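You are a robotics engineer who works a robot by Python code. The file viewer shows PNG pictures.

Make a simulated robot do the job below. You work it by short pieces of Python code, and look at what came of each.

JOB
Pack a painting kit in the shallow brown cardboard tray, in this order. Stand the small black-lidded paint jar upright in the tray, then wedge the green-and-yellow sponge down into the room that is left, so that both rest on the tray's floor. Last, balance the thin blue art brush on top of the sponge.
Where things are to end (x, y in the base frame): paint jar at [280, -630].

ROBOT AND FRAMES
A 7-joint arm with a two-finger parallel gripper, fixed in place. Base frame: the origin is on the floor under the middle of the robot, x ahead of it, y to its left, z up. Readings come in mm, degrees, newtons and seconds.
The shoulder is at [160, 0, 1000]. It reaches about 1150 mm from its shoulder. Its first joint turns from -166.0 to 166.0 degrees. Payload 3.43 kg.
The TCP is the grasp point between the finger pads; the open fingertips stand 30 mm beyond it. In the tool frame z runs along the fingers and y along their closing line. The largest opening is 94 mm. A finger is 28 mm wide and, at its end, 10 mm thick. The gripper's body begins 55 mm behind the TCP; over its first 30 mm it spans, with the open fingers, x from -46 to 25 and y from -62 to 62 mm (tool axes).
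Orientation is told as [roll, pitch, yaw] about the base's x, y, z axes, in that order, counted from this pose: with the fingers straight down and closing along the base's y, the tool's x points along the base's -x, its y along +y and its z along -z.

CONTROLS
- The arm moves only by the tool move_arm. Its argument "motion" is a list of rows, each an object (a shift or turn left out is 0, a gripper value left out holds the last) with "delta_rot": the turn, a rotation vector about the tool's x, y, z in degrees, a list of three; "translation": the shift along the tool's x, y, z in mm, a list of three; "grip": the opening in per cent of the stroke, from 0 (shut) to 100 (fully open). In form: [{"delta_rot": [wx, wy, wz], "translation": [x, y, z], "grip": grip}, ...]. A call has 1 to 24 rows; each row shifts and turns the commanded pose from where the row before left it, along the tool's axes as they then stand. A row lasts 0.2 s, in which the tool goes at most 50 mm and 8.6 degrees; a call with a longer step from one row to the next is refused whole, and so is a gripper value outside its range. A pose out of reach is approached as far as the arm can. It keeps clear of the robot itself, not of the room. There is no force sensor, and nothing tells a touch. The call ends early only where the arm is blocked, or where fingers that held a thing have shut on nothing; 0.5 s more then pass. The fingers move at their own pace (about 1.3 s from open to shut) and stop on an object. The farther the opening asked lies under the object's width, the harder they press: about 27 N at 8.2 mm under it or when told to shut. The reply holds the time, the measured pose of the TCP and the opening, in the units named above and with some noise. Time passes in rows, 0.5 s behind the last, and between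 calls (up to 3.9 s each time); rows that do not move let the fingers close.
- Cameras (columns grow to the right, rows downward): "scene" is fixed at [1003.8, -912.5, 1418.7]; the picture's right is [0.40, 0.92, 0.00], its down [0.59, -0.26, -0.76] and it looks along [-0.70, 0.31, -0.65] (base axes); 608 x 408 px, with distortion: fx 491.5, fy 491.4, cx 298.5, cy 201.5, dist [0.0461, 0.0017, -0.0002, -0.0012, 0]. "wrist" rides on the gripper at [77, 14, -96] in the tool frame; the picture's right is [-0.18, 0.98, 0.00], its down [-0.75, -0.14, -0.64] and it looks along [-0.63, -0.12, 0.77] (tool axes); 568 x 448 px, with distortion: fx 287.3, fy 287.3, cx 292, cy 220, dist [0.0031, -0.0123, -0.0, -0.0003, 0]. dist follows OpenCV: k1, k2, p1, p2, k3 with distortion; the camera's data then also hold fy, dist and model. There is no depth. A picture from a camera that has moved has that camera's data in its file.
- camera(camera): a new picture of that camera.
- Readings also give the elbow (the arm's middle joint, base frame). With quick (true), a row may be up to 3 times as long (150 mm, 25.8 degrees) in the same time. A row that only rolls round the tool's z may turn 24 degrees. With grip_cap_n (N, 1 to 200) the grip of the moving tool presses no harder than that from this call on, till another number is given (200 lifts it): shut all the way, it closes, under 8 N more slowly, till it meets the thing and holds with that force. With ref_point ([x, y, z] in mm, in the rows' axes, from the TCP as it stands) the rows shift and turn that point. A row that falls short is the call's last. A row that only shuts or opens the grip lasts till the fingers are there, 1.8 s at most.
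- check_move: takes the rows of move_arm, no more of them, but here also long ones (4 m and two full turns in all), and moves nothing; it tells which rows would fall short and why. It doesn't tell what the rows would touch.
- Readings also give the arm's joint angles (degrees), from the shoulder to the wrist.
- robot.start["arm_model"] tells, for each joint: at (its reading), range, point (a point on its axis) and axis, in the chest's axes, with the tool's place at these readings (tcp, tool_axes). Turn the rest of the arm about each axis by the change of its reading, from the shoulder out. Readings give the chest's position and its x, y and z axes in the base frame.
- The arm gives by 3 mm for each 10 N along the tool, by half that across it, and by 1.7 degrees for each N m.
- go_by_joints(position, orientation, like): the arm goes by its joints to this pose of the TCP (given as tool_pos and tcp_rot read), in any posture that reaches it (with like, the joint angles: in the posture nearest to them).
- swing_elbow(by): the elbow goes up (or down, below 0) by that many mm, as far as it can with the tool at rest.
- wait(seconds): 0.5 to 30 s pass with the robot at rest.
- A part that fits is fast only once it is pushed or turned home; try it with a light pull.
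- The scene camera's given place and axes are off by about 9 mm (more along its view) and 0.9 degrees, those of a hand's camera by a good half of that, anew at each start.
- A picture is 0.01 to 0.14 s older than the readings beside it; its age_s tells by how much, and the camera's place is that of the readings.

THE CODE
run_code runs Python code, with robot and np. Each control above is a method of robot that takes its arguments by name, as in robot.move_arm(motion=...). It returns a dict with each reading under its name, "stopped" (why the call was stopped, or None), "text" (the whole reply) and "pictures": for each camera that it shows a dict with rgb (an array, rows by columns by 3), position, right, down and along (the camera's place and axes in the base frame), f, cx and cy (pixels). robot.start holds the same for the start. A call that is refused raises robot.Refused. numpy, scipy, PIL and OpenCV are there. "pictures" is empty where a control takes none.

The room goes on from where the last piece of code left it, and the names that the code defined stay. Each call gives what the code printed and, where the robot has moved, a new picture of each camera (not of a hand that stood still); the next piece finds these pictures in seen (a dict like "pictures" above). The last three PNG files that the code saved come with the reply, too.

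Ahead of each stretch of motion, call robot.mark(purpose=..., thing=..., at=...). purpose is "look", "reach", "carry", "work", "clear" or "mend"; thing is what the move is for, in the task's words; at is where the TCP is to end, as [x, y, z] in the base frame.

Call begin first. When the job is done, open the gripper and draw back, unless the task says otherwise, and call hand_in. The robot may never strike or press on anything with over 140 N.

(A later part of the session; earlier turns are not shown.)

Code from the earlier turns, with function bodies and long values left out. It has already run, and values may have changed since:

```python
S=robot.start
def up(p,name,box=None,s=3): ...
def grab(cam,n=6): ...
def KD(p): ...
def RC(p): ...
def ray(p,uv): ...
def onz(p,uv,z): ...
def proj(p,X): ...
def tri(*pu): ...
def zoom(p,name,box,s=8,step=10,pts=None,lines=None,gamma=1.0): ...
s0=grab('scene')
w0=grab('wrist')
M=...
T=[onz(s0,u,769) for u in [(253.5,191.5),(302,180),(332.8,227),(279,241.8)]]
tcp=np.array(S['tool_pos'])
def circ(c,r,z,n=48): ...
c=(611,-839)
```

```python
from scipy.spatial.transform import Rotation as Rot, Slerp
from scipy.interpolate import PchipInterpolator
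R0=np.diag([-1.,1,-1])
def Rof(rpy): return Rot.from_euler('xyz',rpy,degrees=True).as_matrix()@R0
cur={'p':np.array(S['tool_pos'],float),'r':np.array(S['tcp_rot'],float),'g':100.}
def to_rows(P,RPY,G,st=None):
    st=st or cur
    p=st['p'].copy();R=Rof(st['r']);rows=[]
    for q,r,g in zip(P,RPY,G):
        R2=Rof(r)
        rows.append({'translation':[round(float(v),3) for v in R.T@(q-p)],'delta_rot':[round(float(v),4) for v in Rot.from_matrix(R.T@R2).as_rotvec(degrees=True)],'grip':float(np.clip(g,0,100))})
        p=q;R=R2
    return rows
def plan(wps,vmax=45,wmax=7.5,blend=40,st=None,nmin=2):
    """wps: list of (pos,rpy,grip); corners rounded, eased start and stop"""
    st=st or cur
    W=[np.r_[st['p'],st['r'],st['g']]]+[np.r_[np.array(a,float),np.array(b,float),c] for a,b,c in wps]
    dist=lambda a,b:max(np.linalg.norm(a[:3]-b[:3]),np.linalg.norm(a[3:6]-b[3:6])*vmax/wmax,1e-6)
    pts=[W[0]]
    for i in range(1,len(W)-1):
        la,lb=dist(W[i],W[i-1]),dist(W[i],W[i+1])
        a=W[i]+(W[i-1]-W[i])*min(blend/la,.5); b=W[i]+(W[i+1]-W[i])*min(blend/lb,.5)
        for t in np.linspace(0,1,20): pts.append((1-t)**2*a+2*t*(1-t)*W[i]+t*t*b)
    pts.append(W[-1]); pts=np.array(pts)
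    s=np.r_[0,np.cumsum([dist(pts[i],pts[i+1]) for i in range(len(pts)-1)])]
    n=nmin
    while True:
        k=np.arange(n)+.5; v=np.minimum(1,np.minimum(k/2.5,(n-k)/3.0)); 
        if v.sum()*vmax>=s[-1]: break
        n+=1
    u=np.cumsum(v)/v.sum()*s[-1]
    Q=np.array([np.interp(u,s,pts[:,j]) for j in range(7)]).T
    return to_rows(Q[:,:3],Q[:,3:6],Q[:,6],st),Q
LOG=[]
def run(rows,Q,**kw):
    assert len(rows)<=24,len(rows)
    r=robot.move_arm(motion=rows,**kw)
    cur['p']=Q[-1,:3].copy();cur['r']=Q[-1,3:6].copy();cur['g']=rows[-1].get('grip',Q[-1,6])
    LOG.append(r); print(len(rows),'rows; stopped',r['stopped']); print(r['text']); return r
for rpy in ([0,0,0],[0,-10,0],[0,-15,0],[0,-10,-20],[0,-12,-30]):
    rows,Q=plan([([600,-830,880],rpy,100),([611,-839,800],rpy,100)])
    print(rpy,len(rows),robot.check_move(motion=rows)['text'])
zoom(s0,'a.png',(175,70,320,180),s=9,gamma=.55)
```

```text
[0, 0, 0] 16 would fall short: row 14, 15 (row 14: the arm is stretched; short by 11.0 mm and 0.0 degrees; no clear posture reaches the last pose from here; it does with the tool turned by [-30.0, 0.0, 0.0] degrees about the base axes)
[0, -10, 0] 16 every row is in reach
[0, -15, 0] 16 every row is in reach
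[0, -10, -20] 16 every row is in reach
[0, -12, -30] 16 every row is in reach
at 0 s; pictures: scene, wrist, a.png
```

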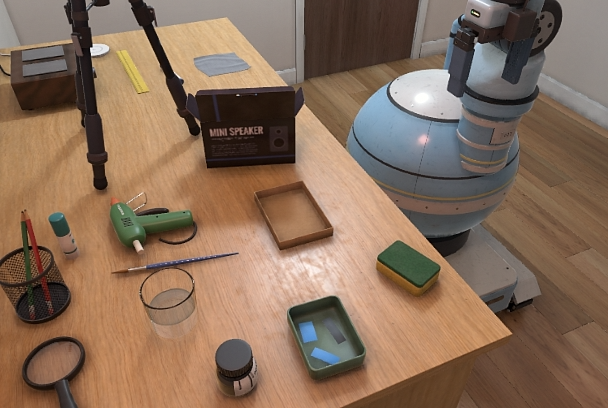

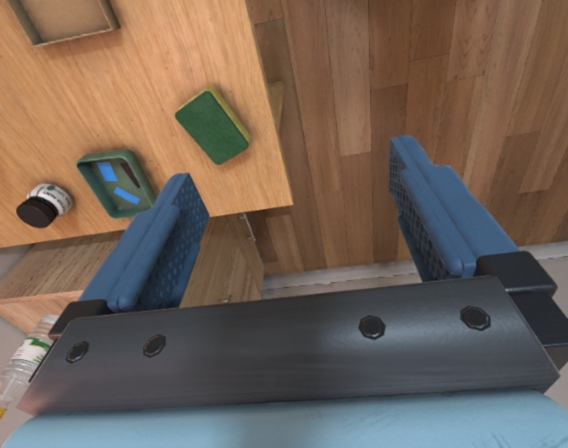

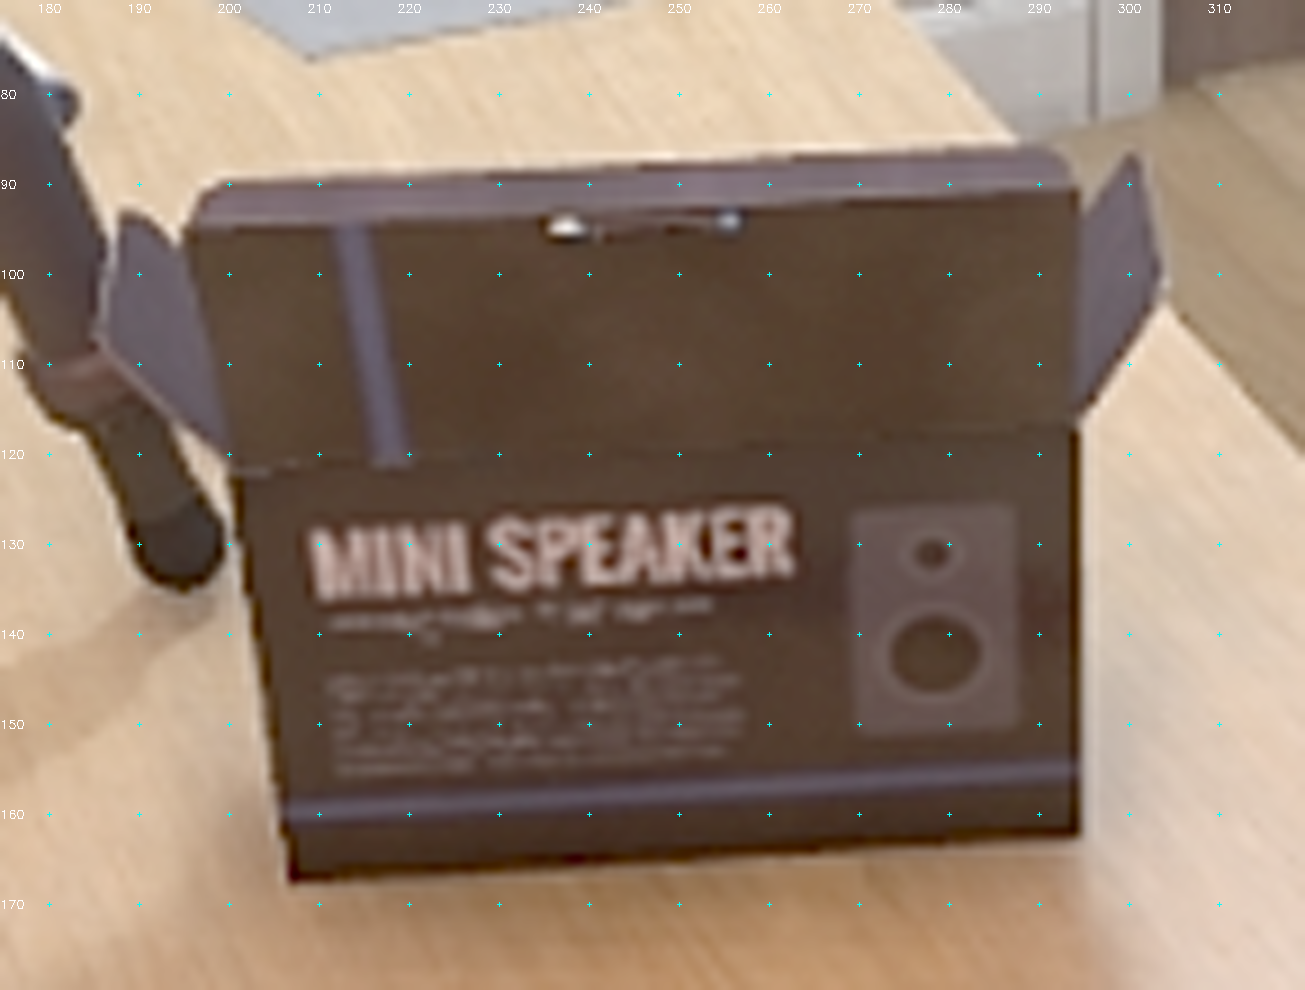

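```python
rj=[0,-10,-20]; zj=Rof(rj)[:,2]
gj=np.array([611,-839,780.])-20*zj
robot.mark(purpose='reach',thing='paint jar',at=gj.round().tolist())
rows,Q=plan([(gj-140*zj,rj,100),(gj-75*zj,rj,100)],blend=80)
print(robot.check_move(motion=rows)['text'])
r=run(rows,Q)
def grab2(cam,n=5):
    rs=[robot.camera(camera=cam) for _ in range(n)]
    ps=[r['pictures'][cam] for r in rs]
    p=dict(ps[-1]); p['rgb']=np.clip(np.mean([q['rgb'].astype(float) for q in ps],0)+.5,0,255).astype(np.uint8)
    p['keys']=list(rs[-1].keys())
    for k in ('position','right','down','along'): p[k]=np.mean([q[k] for q in ps],0)
    for k in ('tool_pos','tcp_rot','finger_gap'):
        p[k]=np.mean([q[k] for q in rs],0) if k in rs[-1] else np.array(LOG[-1][k])
    return p
s1=grab2('scene'); w1=grab2('wrist'); print(w1['keys'],w1['tool_pos'],w1['tcp_rot'],w1['position'],cur)
up(w1,'a.png',s=3); up(s1,'b.png',s=3)
```

```text
every row is in reach
15 rows; stopped None
time: 4.2
tool_pos: [593.4, -832.8, 875.3]
tcp_rot: [0.3, -10.0, -20.2]
finger_gap: 94.0
joint angles: [72.8, 69.3, 29.7, 38.1, -22.1, 69.0, -36.2]
elbow: [321.0, -451.1, 1141.5]
joints allow a turn about the tool's z of: [220.0, -140.0]
chest position: [159.8, -1.3, 997.7]
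chest axes: [[1.0, -0.0004, -0.0005], [0.0004, 1.0, 0.0001], [0.0005, -0.0001, 1.0]]
['stopped', 'text', 'taken', 'pictures'] [ 593.4 -832.8  875.3] [  0.3 -10.  -20.2] [ 513.  -787.6  955.7] {'p': array([ 595.5, -833.4,  873.6]), 'r': array([  0., -10., -20.]), 'g': 100.0}
at 4 s; pictures: scene, wrist, a.png, b.png
```

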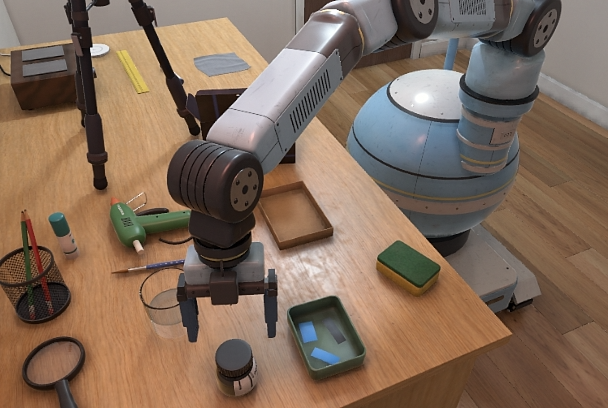

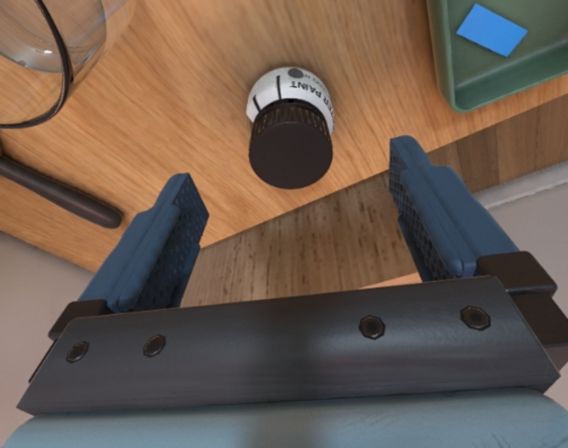

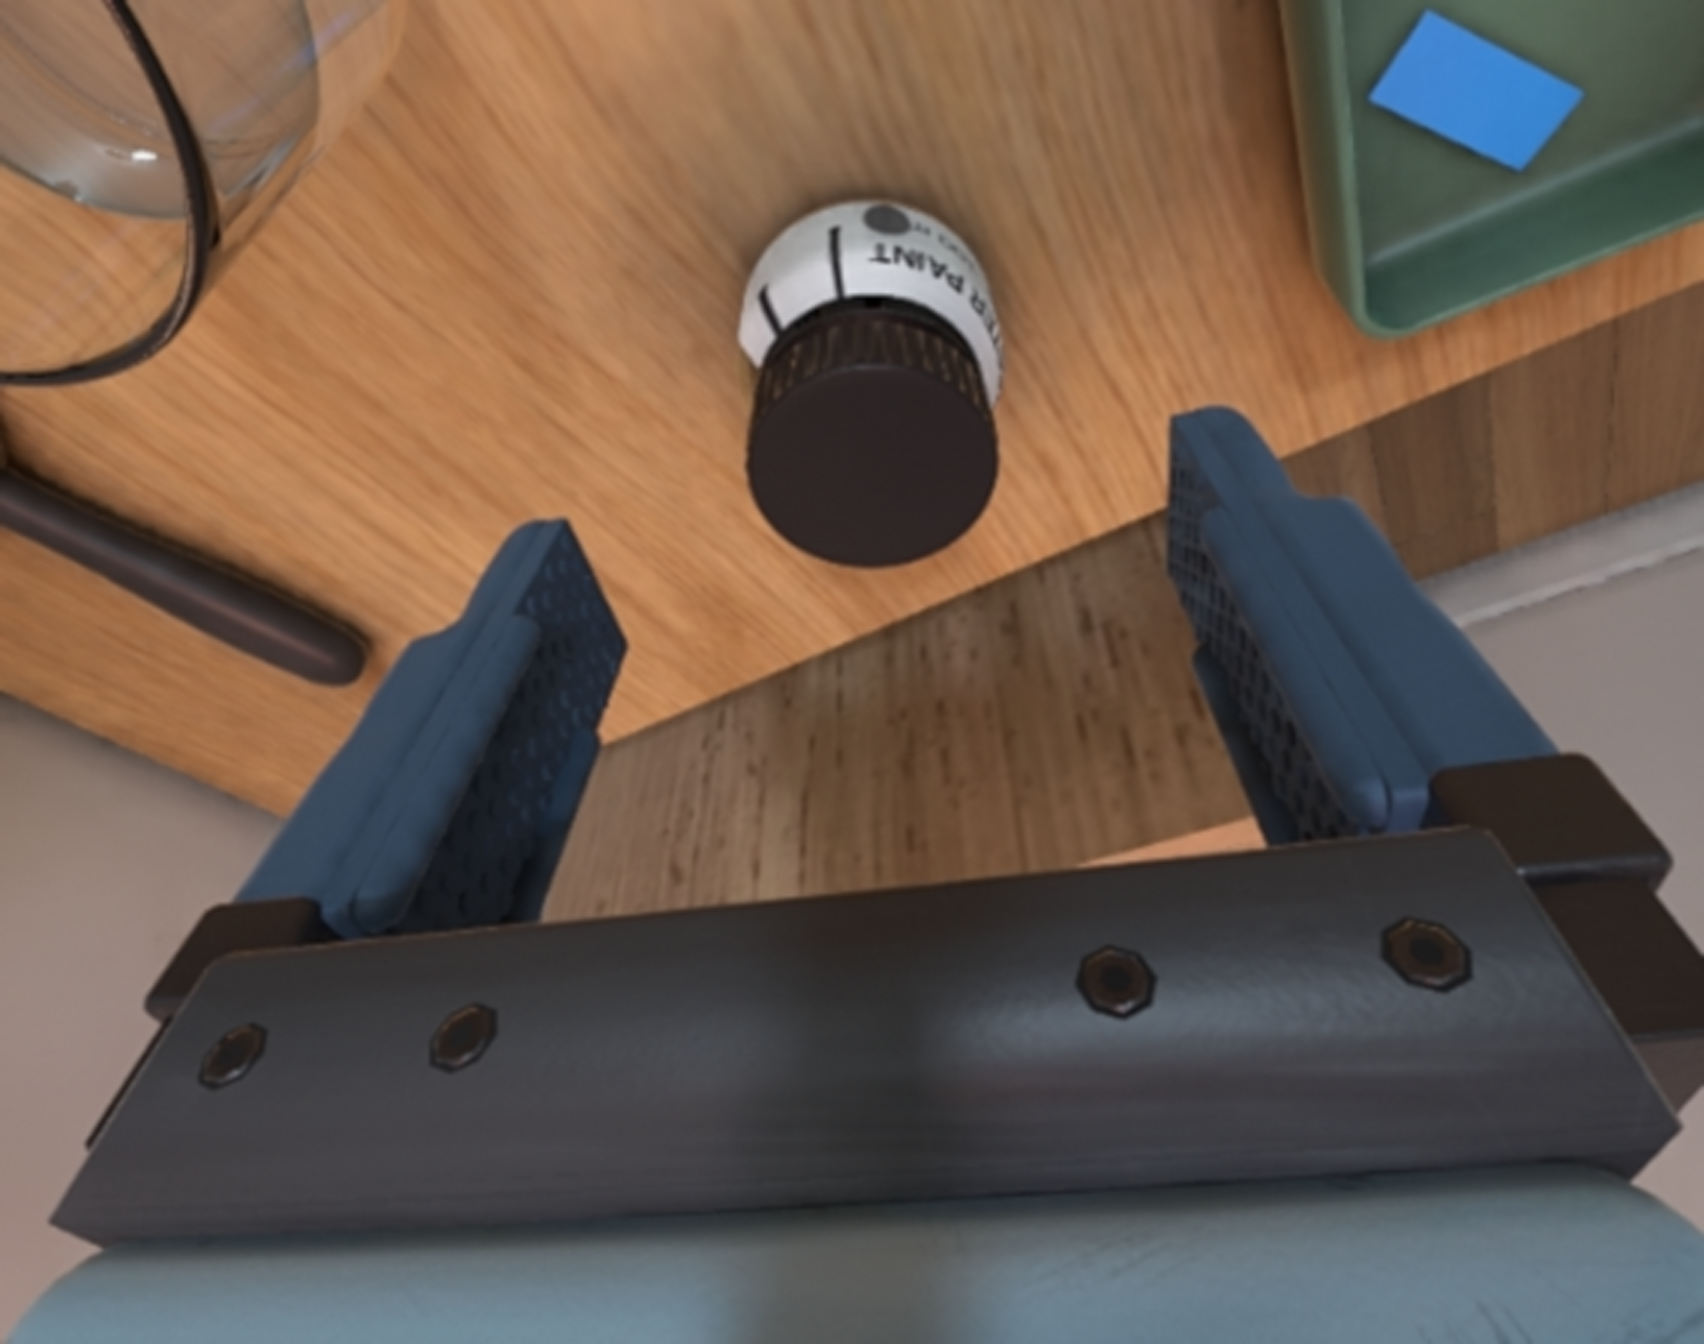

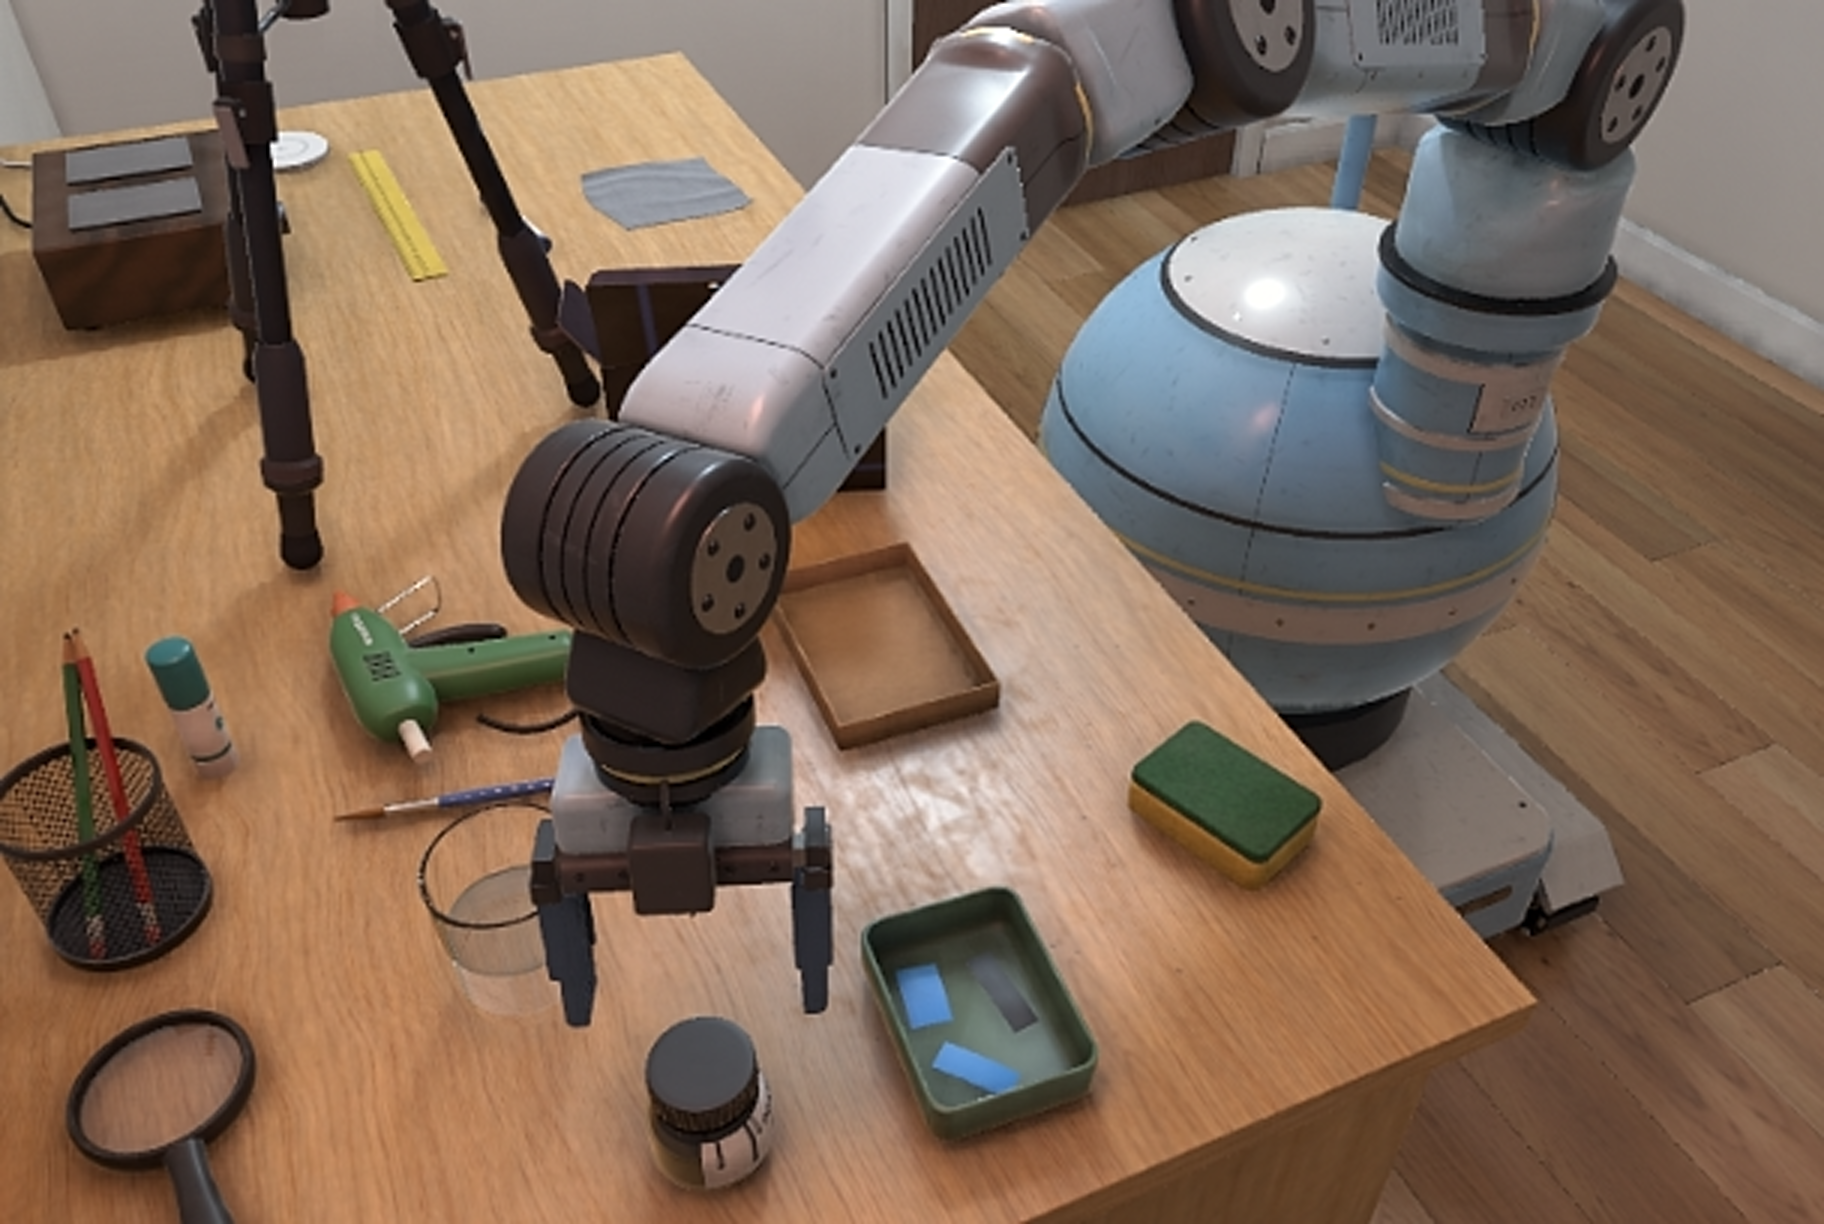

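```python
zoom(w1,'a.png',(230,55,350,200),s=8)
def tool2w(p,X): return np.array(p['tool_pos'])+np.array(X,float)@Rof(p['tcp_rot']).T
tips=[[x,y,30] for x in (-14,14) for y in (-57,-47,47,57)]
zoom(s1,'b.png',(170,260,290,350),s=11,gamma=.6,pts=proj(s1,tool2w(s1,tips)))
zoom(w1,'c.png',(440,0,545,70),s=11)
```

```text
at 4 s; pictures: a.png, b.png, c.png
```

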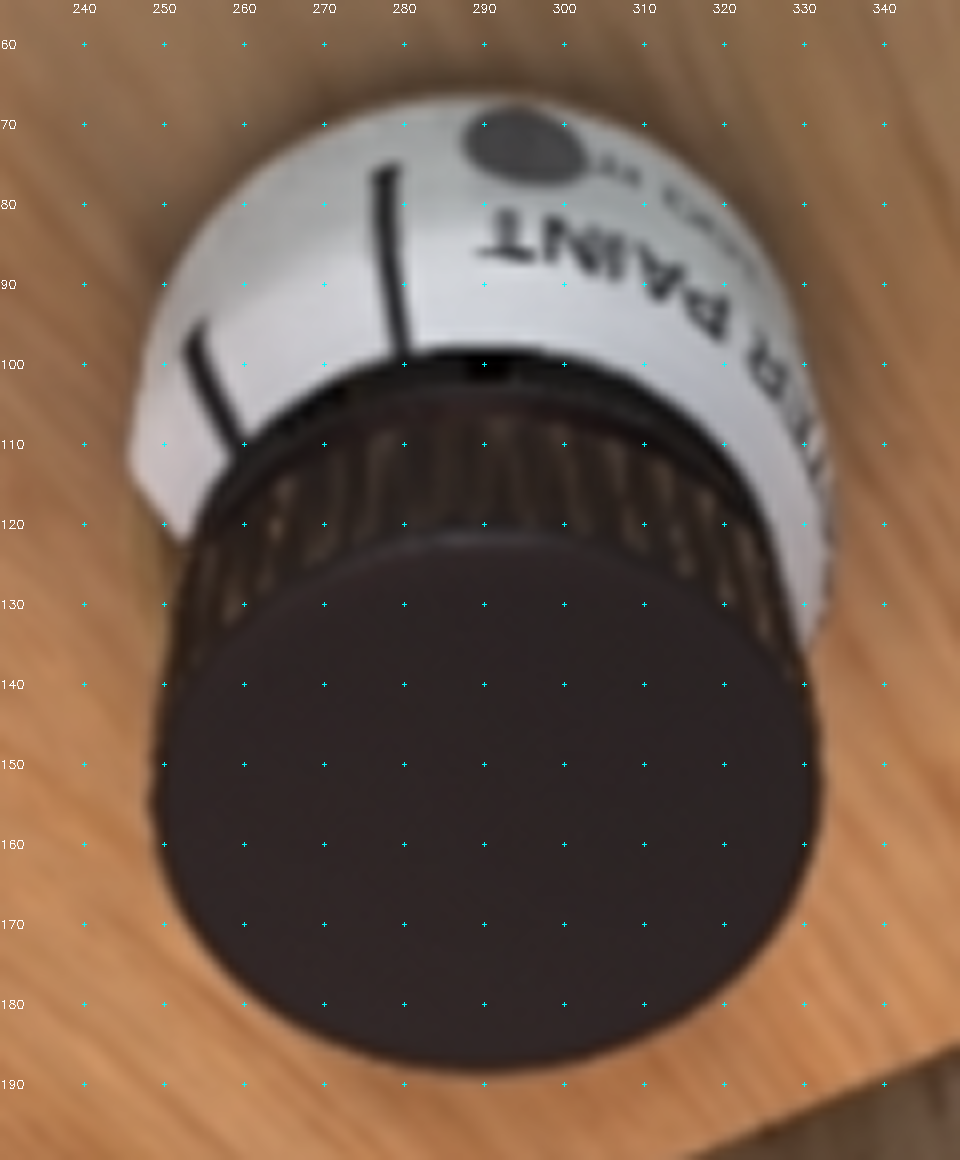

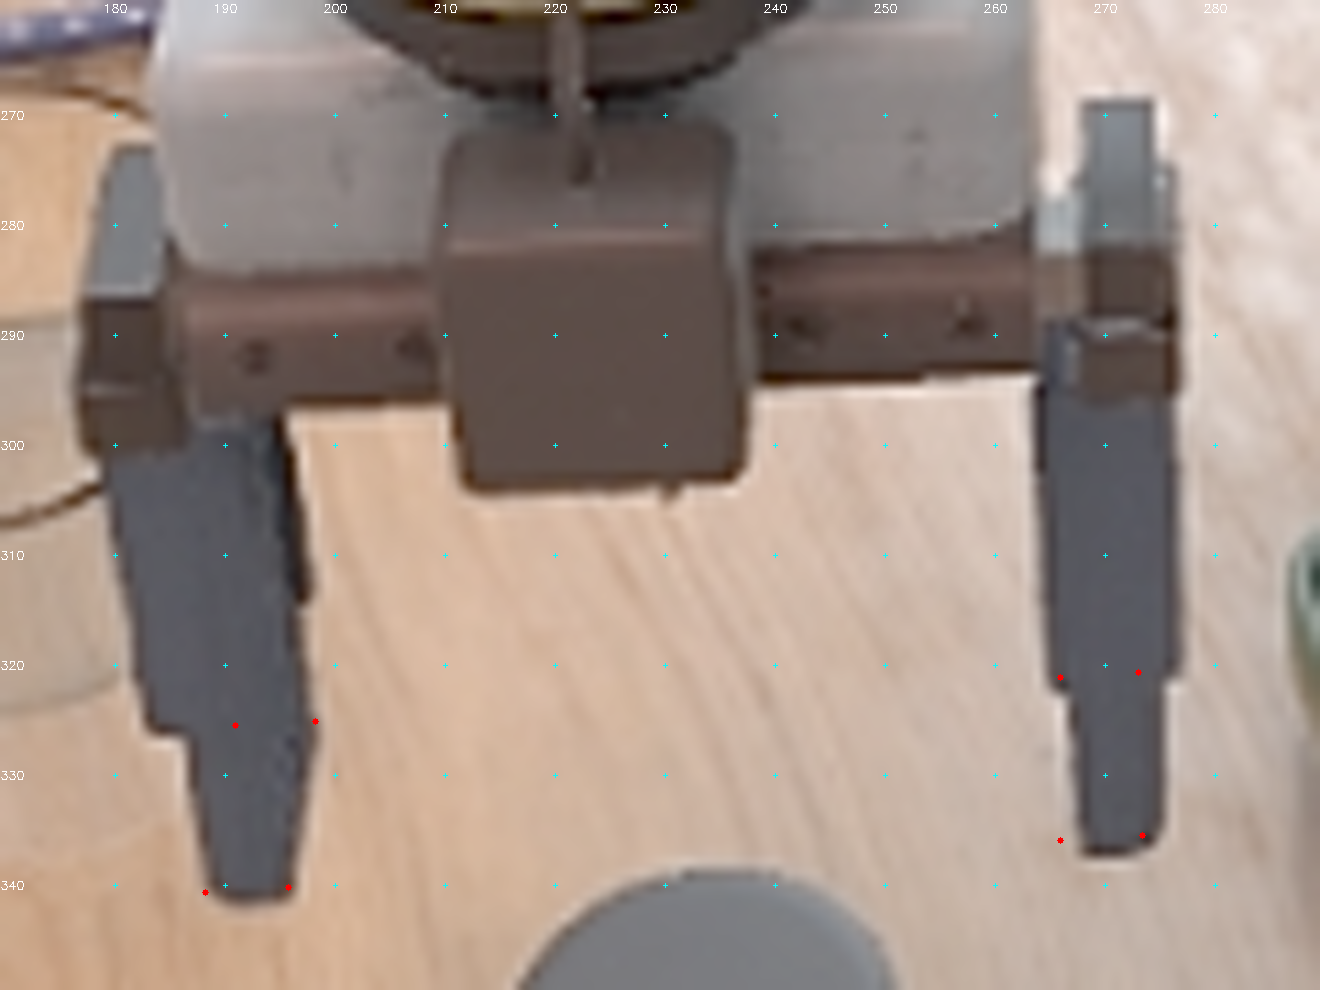

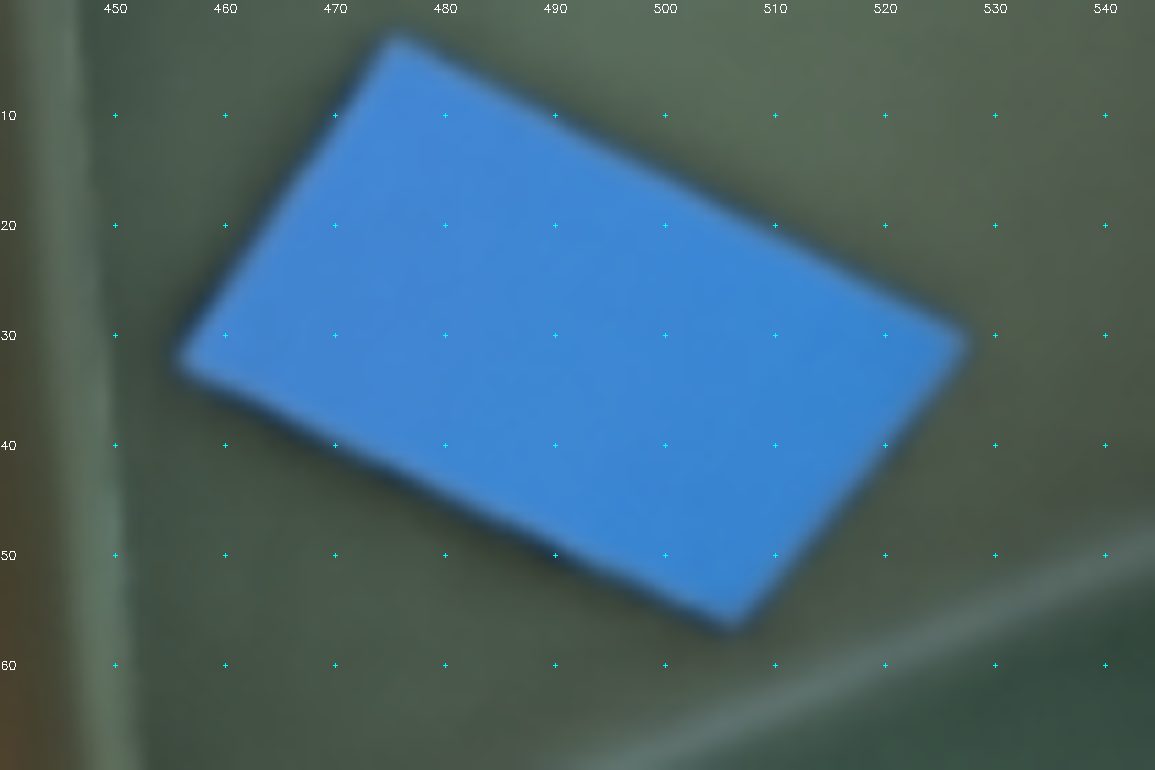

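```python
zoom(w1,'a.png',(125,160,225,260),s=10,gamma=.6,pts=proj(w1,tool2w(w1,tips)))
zoom(w1,'b.png',(375,125,475,230),s=10,gamma=.6,pts=proj(w1,tool2w(w1,tips)))
print(robot.camera(camera='wrist')['taken'])
```

```text
at 4 s; pictures: a.png, b.png
```

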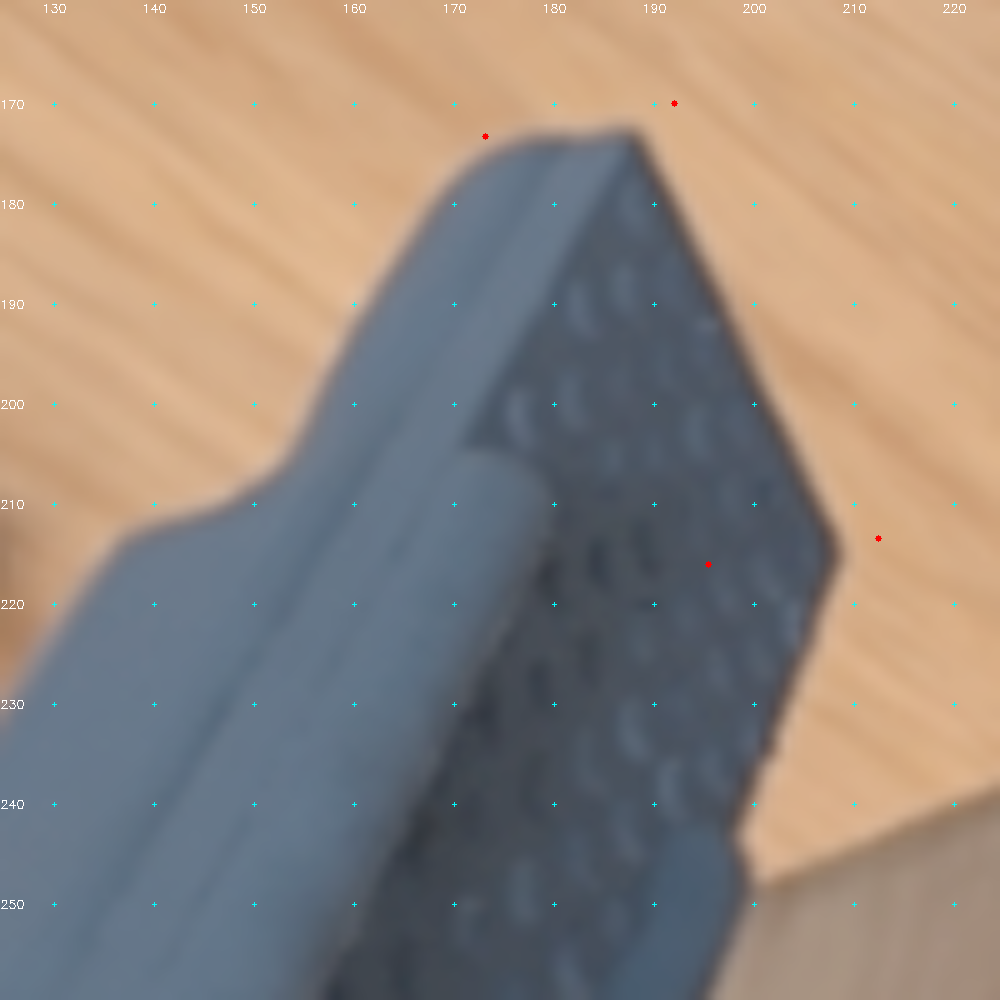

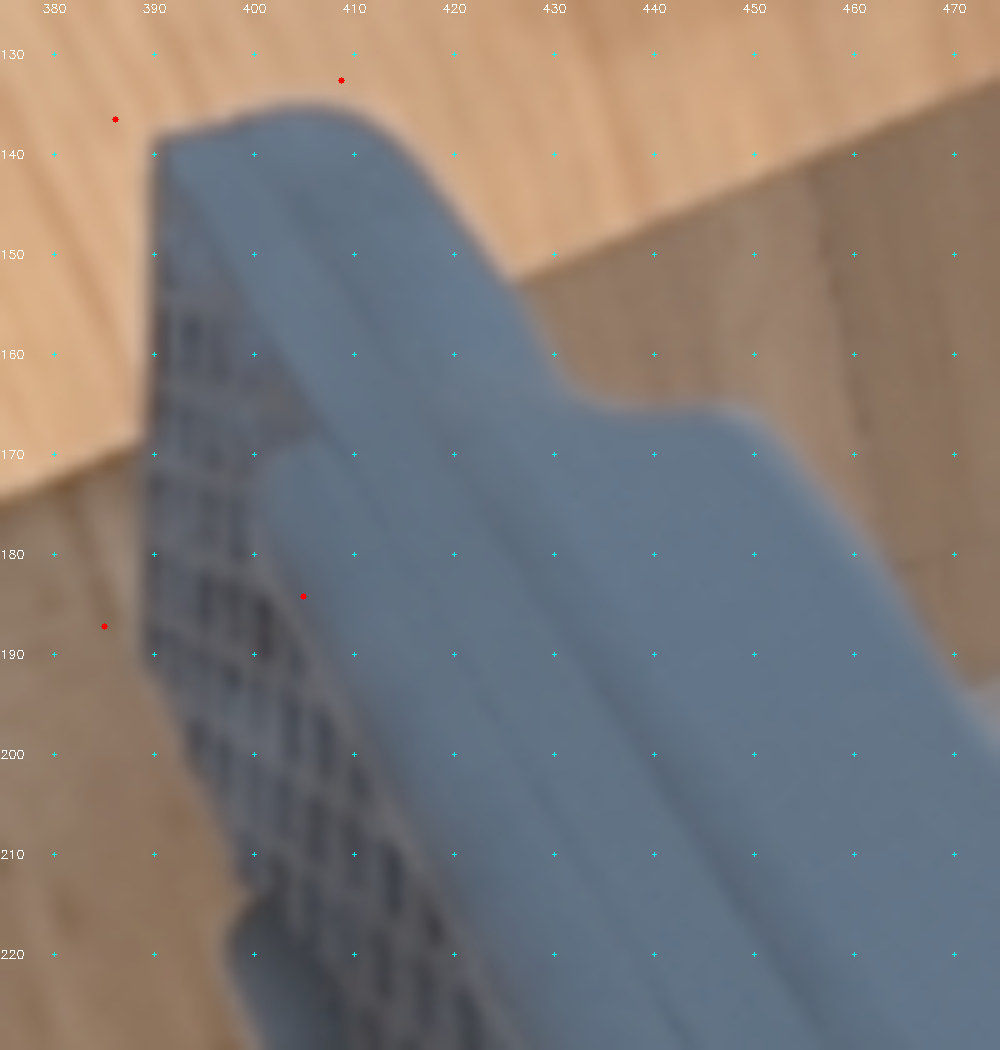

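```python
from scipy.optimize import least_squares
w0['tool_pos']=np.array(S['tool_pos']);w0['tcp_rot']=np.array(S['tcp_rot'])
for w in (w0,w1):
    R=Rof(w['tcp_rot']); print(R.T@(w['position']-w['tool_pos']), np.round(RC(w)@R,4).tolist())
Rm=RC(w0)@Rof([0,0,0]); tm=np.array([77.4,14.3,-95.9])
def toolpose(w):
    R=RC(w).T@Rm; return w['position']-R@tm,R
p_,R_=toolpose(w1); print(p_,Rot.from_matrix(R_@R0).as_euler('xyz',degrees=True))
WV={'w0':w0,'w1':w1}
OBS={k:{'s':a,'w0':b} for k,(a,b) in M.items() if k!='lid'}
OBS['c1']['w1']=(475.5,2.3);OBS['c2']['w1']=(455.3,32.7)
OBS['c3']={'w0':(139.8,198.3),'w1':(528,30.3),'s':(339.7,357.3)};OBS['c4']={'w0':(136.8,204.3),'w1':(506.5,57.2)}
OBS['dot']={'w0':(50.5,187.3),'w1':(295,72.7)}
# fingertip obs: (tool point sign x, sign y, outer?) 
FW=[((1,-1),(188.3,172.3)),((-1,-1),(209,214.5)),((1,1),(389.7,138)),((-1,1),(388.7,190))]
FS=[('w1',(-14,-53.5,30),(192.4,341.7)),('w1',(-14,53.5,30),(271.5,337.3)),('w0',(14,48.5,30),(500.7,76.8)),('w0',(14,-58,29.5),(446.5,90.3)),('w0',(-14,-53.5,30),(459.3,96.7)),('w0',(-14,53.5,30),(514.5,83.7))]
LID={'s':[(214.6,356),(235,338.1),(219.5,345),(247,342.7),(226,340)],'w0':[(15.9,210.5),(40,227.7),(22,220.7),(30,225.6)],'w1':[(248.2,155),(332.5,152),(290,188.8),(260,177.7),(320,177.8),(290,121.2)]}
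FLAT=[['b1','b2','b3','b4','c1','c2','c3','c4','d1'],['sp1','sp2','sp3','sp4'],['tablecorner','trayBb'],['trayA','trayB']]
def adj(p,d):
    q=dict(p);R=RC(p);q['position']=p['position']+R.T@d[:3]
    R2=Rot.from_rotvec(d[3:6],degrees=True).as_matrix()@R;q['right'],q['down'],q['along']=R2;return q
def BA():
    global DS,DW,DV,PT,XTRA
    names=list(OBS);wn=list(WV)
    allc=dict(WV,s=s0)
    X0=np.array([tri(*[(allc[c],u) for c,u in OBS[k].items()])[0] for k in names])
    x0=np.r_[np.zeros(12+6*len(wn)),611,-839,808,25.5,48.7,X0.ravel()]
    o=12+6*len(wn)
    def res(x,verbose=False):
        C={'s':adj(s0,x[:6])};Wn={}
        for i,n in enumerate(wn):
            Wn[n]=adj(WV[n],x[12+6*i:18+6*i]);C[n]=adj(Wn[n],x[6:12])
        r=[x[:6]/[4,4,8,.5,.5,.5],x[6:12]/[2.5,2.5,4.5,.3,.3,.3]]
        for i in range(len(wn)): r.append(x[12+6*i:18+6*i]/[.5,.5,.5,.1,.1,.1])
        X=dict(zip(names,x[o+5:].reshape(-1,3)))
        for c in C:
            ks=[k for k in names if c in OBS[k]]
            if ks:
                e=proj(C[c],[X[k] for k in ks])-np.array([OBS[k][c] for k in ks]); r.append(e.ravel()/.5)
                if verbose: print(c,{k:np.round(v,1).tolist() for k,v in zip(ks,e) if np.abs(v).max()>.7})
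        tp,tR=toolpose(Wn['w0'])
        e=proj(C['w0'],[tp+tR@[14*a,x[o+4]*b,30] for (a,b),u in FW])-np.array([u for _,u in FW]); r.append(e.ravel()/.8)
        if verbose: print('FW',e.ravel())
        r.append([(x[o+4]-48.5)/1.5])
        for n,q,u in FS:
            tp,tR=toolpose(Wn[n]); e=proj(C['s'],tp+tR@q)[0]-u; r.append(e/.7)
            if verbose: print('FS',n,e,end=';')
        for c,us in LID.items():
            for u in us: r.append([(np.linalg.norm(onz(C[c],u,x[o+2])[:2]-x[o:o+2])-x[o+3])/.6])
        for g in FLAT:
            z=np.array([X[k][2] for k in g]); r.append((z-z.mean())/.4)
        return np.concatenate(r)
    sol=least_squares(res,x0,loss='soft_l1',f_scale=2)
    x=sol.x;res(x,True);DS=x[:6];DW=x[6:12];DV={n:x[12+6*i:18+6*i] for i,n in enumerate(wn)};PT=dict(zip(names,x[o+5:].reshape(-1,3)));XTRA=x[o:o+5]
    sd=np.sqrt(np.diag(np.linalg.inv(sol.jac.T@sol.jac)))
    print('\ncost',sol.cost,'DS',np.round(DS,2).tolist(),'DW',np.round(DW,2).tolist(),'lid',XTRA,sd[o:o+5])
    for k in names: print(k,PT[k],end='; ')
BA()
cs=lambda p:adj(p,DS); cw=lambda p:adj(p,DW)
zt=PT['trayA'][2]
T=np.array([onz(cs(s0),u,zt) for u in [(253.5,191.5),(302,180),(332.8,227),(279,241.8)]]);print(T)
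```

```text
[ 77.4  14.3 -95.9] [[-0.1842, 0.9829, -0.0009], [-0.7533, -0.1417, -0.6423], [-0.6314, -0.1176, 0.7665]]
[ 75.7  15.2 -94.9] [[-0.1852, 0.9827, 0.0012], [-0.754, -0.1414, -0.6414], [-0.6302, -0.1197, 0.7672]]
[ 595.2 -832.8  874.5] [  0.2  -9.9 -20.3]
s {'sp2': [0.9, 0.1]}
w0 {}
w1 {}
FW [-0.  -0.3  0.3  1.1  0.3 -0.  -0.2 -0.7]
FS w1 [-0.8 -0. ];FS w1 [0.4 0. ];FS w0 [-0.1  0.2];FS w0 [-1.1 -0.7];FS w0 [-0.2  0.6];FS w0 [1.  0.1];
cost 15.682187418591111 DS [-0.72, 0.79, 1.76, -0.05, 0.09, 0.21] DW [2.44, -1.21, 3.56, 0.09, 0.56, 0.27] lid [ 611.1 -840.2  811.1   25.1   48.2] [0.8 0.7 0.9 0.3 0.3]
tablecorner [ 710.4 -414.7  748.6]; trayA [ 393.5 -685.8  770. ]; trayB [ 397.4 -576.4  770. ]; trayBb [ 398.6 -576.2  748.7]; b1 [ 561.6 -720.2  752.9]; b2 [ 565.9 -698.1  752.7]; b3 [ 601.7 -705.   752.9]; b4 [ 598.4 -727.2  752.9]; c1 [ 611.4 -713.7  752.8]; c2 [ 622.1 -726.4  752.9]; d1 [ 621.6 -678.9  752.9]; sp1 [ 480.3 -485.   779.6]; sp2 [ 503.8 -545.5  779.5]; sp3 [ 593.7 -512.7  779.6]; sp4 [ 569.8 -452.2  779.6]; c3 [ 643.9 -686.5  752.9]; c4 [ 655.1 -698.8  752.9]; dot [ 587.4 -821.3  762.7]; [[ 234.9 -679.6  770. ]
 [ 239.2 -570.8  770. ]
 [ 397.6 -576.1  770. ]
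 [ 393.7 -685.8  770. ]]
at 4 s; pictures: none, as the robot has not moved
```

```python
c=XTRA[:2]
for a,b in (((233.2,380.5),(252,122.5)),((233.6,387),(245.5,112.5)),((239.8,389.3),(254.5,94.5)),((251.3,386.7),(278,75))):
    X,e=tri((cs(s0),a),(cw(w1),b));print(X,e,np.linalg.norm(X[:2]-c))
for p,nm,box,s in ((cs(s0),'a.png',(200,325,275,408),12),(cw(w1),'b.png',(230,55,350,200),8)):
    zoom(p,nm,box,s=s,lines=[proj(p,circ(c,25,811)),proj(p,circ(c,25,796)),proj(p,circ(c,30,756)),proj(p,circ(c,30,778))])
```

```text
[ 609.5 -857.2  754.2] [12.4, 12.4] 17.135197497701572
[ 608.3 -860.5  738. ] [15.3, 15.3] 20.49670183516962
[ 606.4 -851.7  720.7] [15.2, 15.2] 12.395443834216422
[ 605.9 -831.5  710. ] [12.8, 12.8] 10.139157242425568
at 4 s; pictures: a.png, b.png
```

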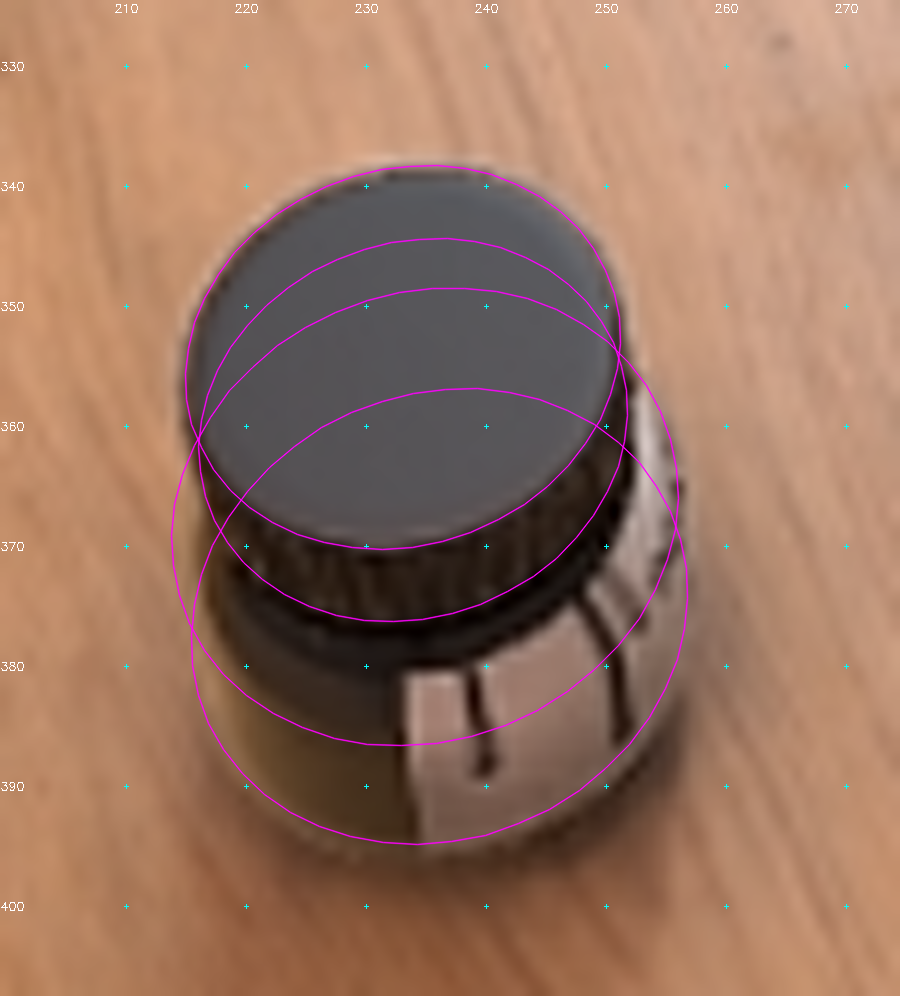

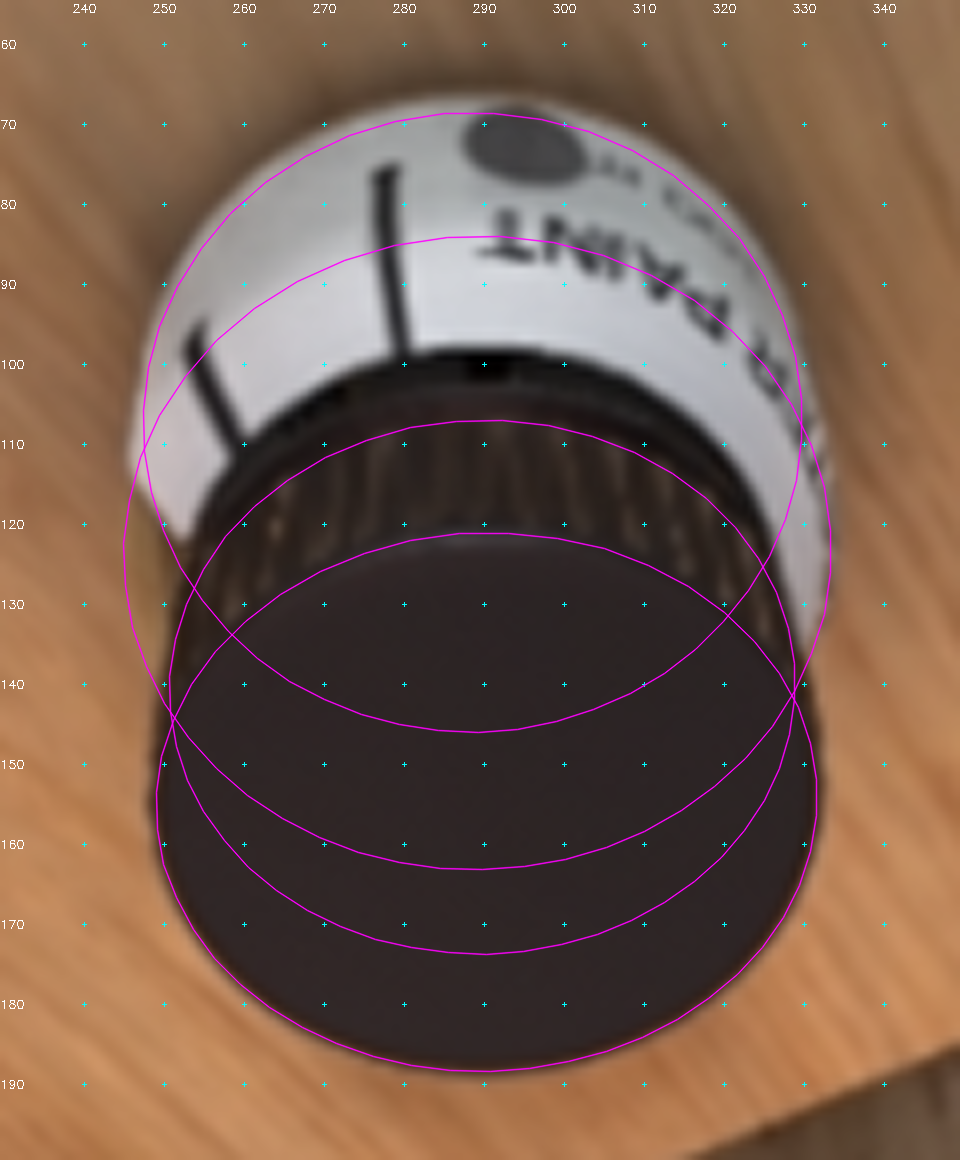

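```python
gj=np.array([611.2,-840.5,802.3])-20.3*zj
robot.mark(purpose='reach',thing='paint jar',at=gj.round().tolist())
rows,Q=plan([(gj,rj,75)],vmax=25)
rows.append({'grip':0})
r=run(rows,Q)
s2=grab2('scene'); w2=grab2('wrist')
p_,R_=toolpose(w2); print(gj,p_,Rot.from_matrix(R_@R0).as_euler('xyz',degrees=True))
zoom(s2,'a.png',(180,300,290,408),s=8,gamma=.7,lines=[proj(cs(s2),circ(c,25,811)),proj(cs(s2),circ(c,30,756))])
zoom(w2,'b.png',(190,80,400,300),s=5,step=20,gamma=.7,lines=[proj(cw(w2),circ(c,25,811)),proj(cw(w2),circ(c,30,756))])
```

```text
6 rows; stopped None
time: 6.8
tool_pos: [607.7, -839.0, 824.6]
tcp_rot: [-0.1, -9.8, -20.2]
finger_gap: 49.4
joint angles: [70.7, 74.4, 28.5, 33.2, -22.3, 68.2, -36.8]
elbow: [342.9, -453.5, 1095.3]
joints allow a turn about the tool's z of: [220.0, -140.0]
chest position: [159.8, -1.2, 997.8]
chest axes: [[1.0, -0.0003, -0.0005], [0.0003, 1.0, 0.0001], [0.0005, -0.0001, 1.0]]
[ 607.9 -839.3  822.3] [ 607.3 -839.3  823.9] [ -0.1  -9.8 -20.2]
at 7 s; pictures: scene, wrist, a.png, b.png
```

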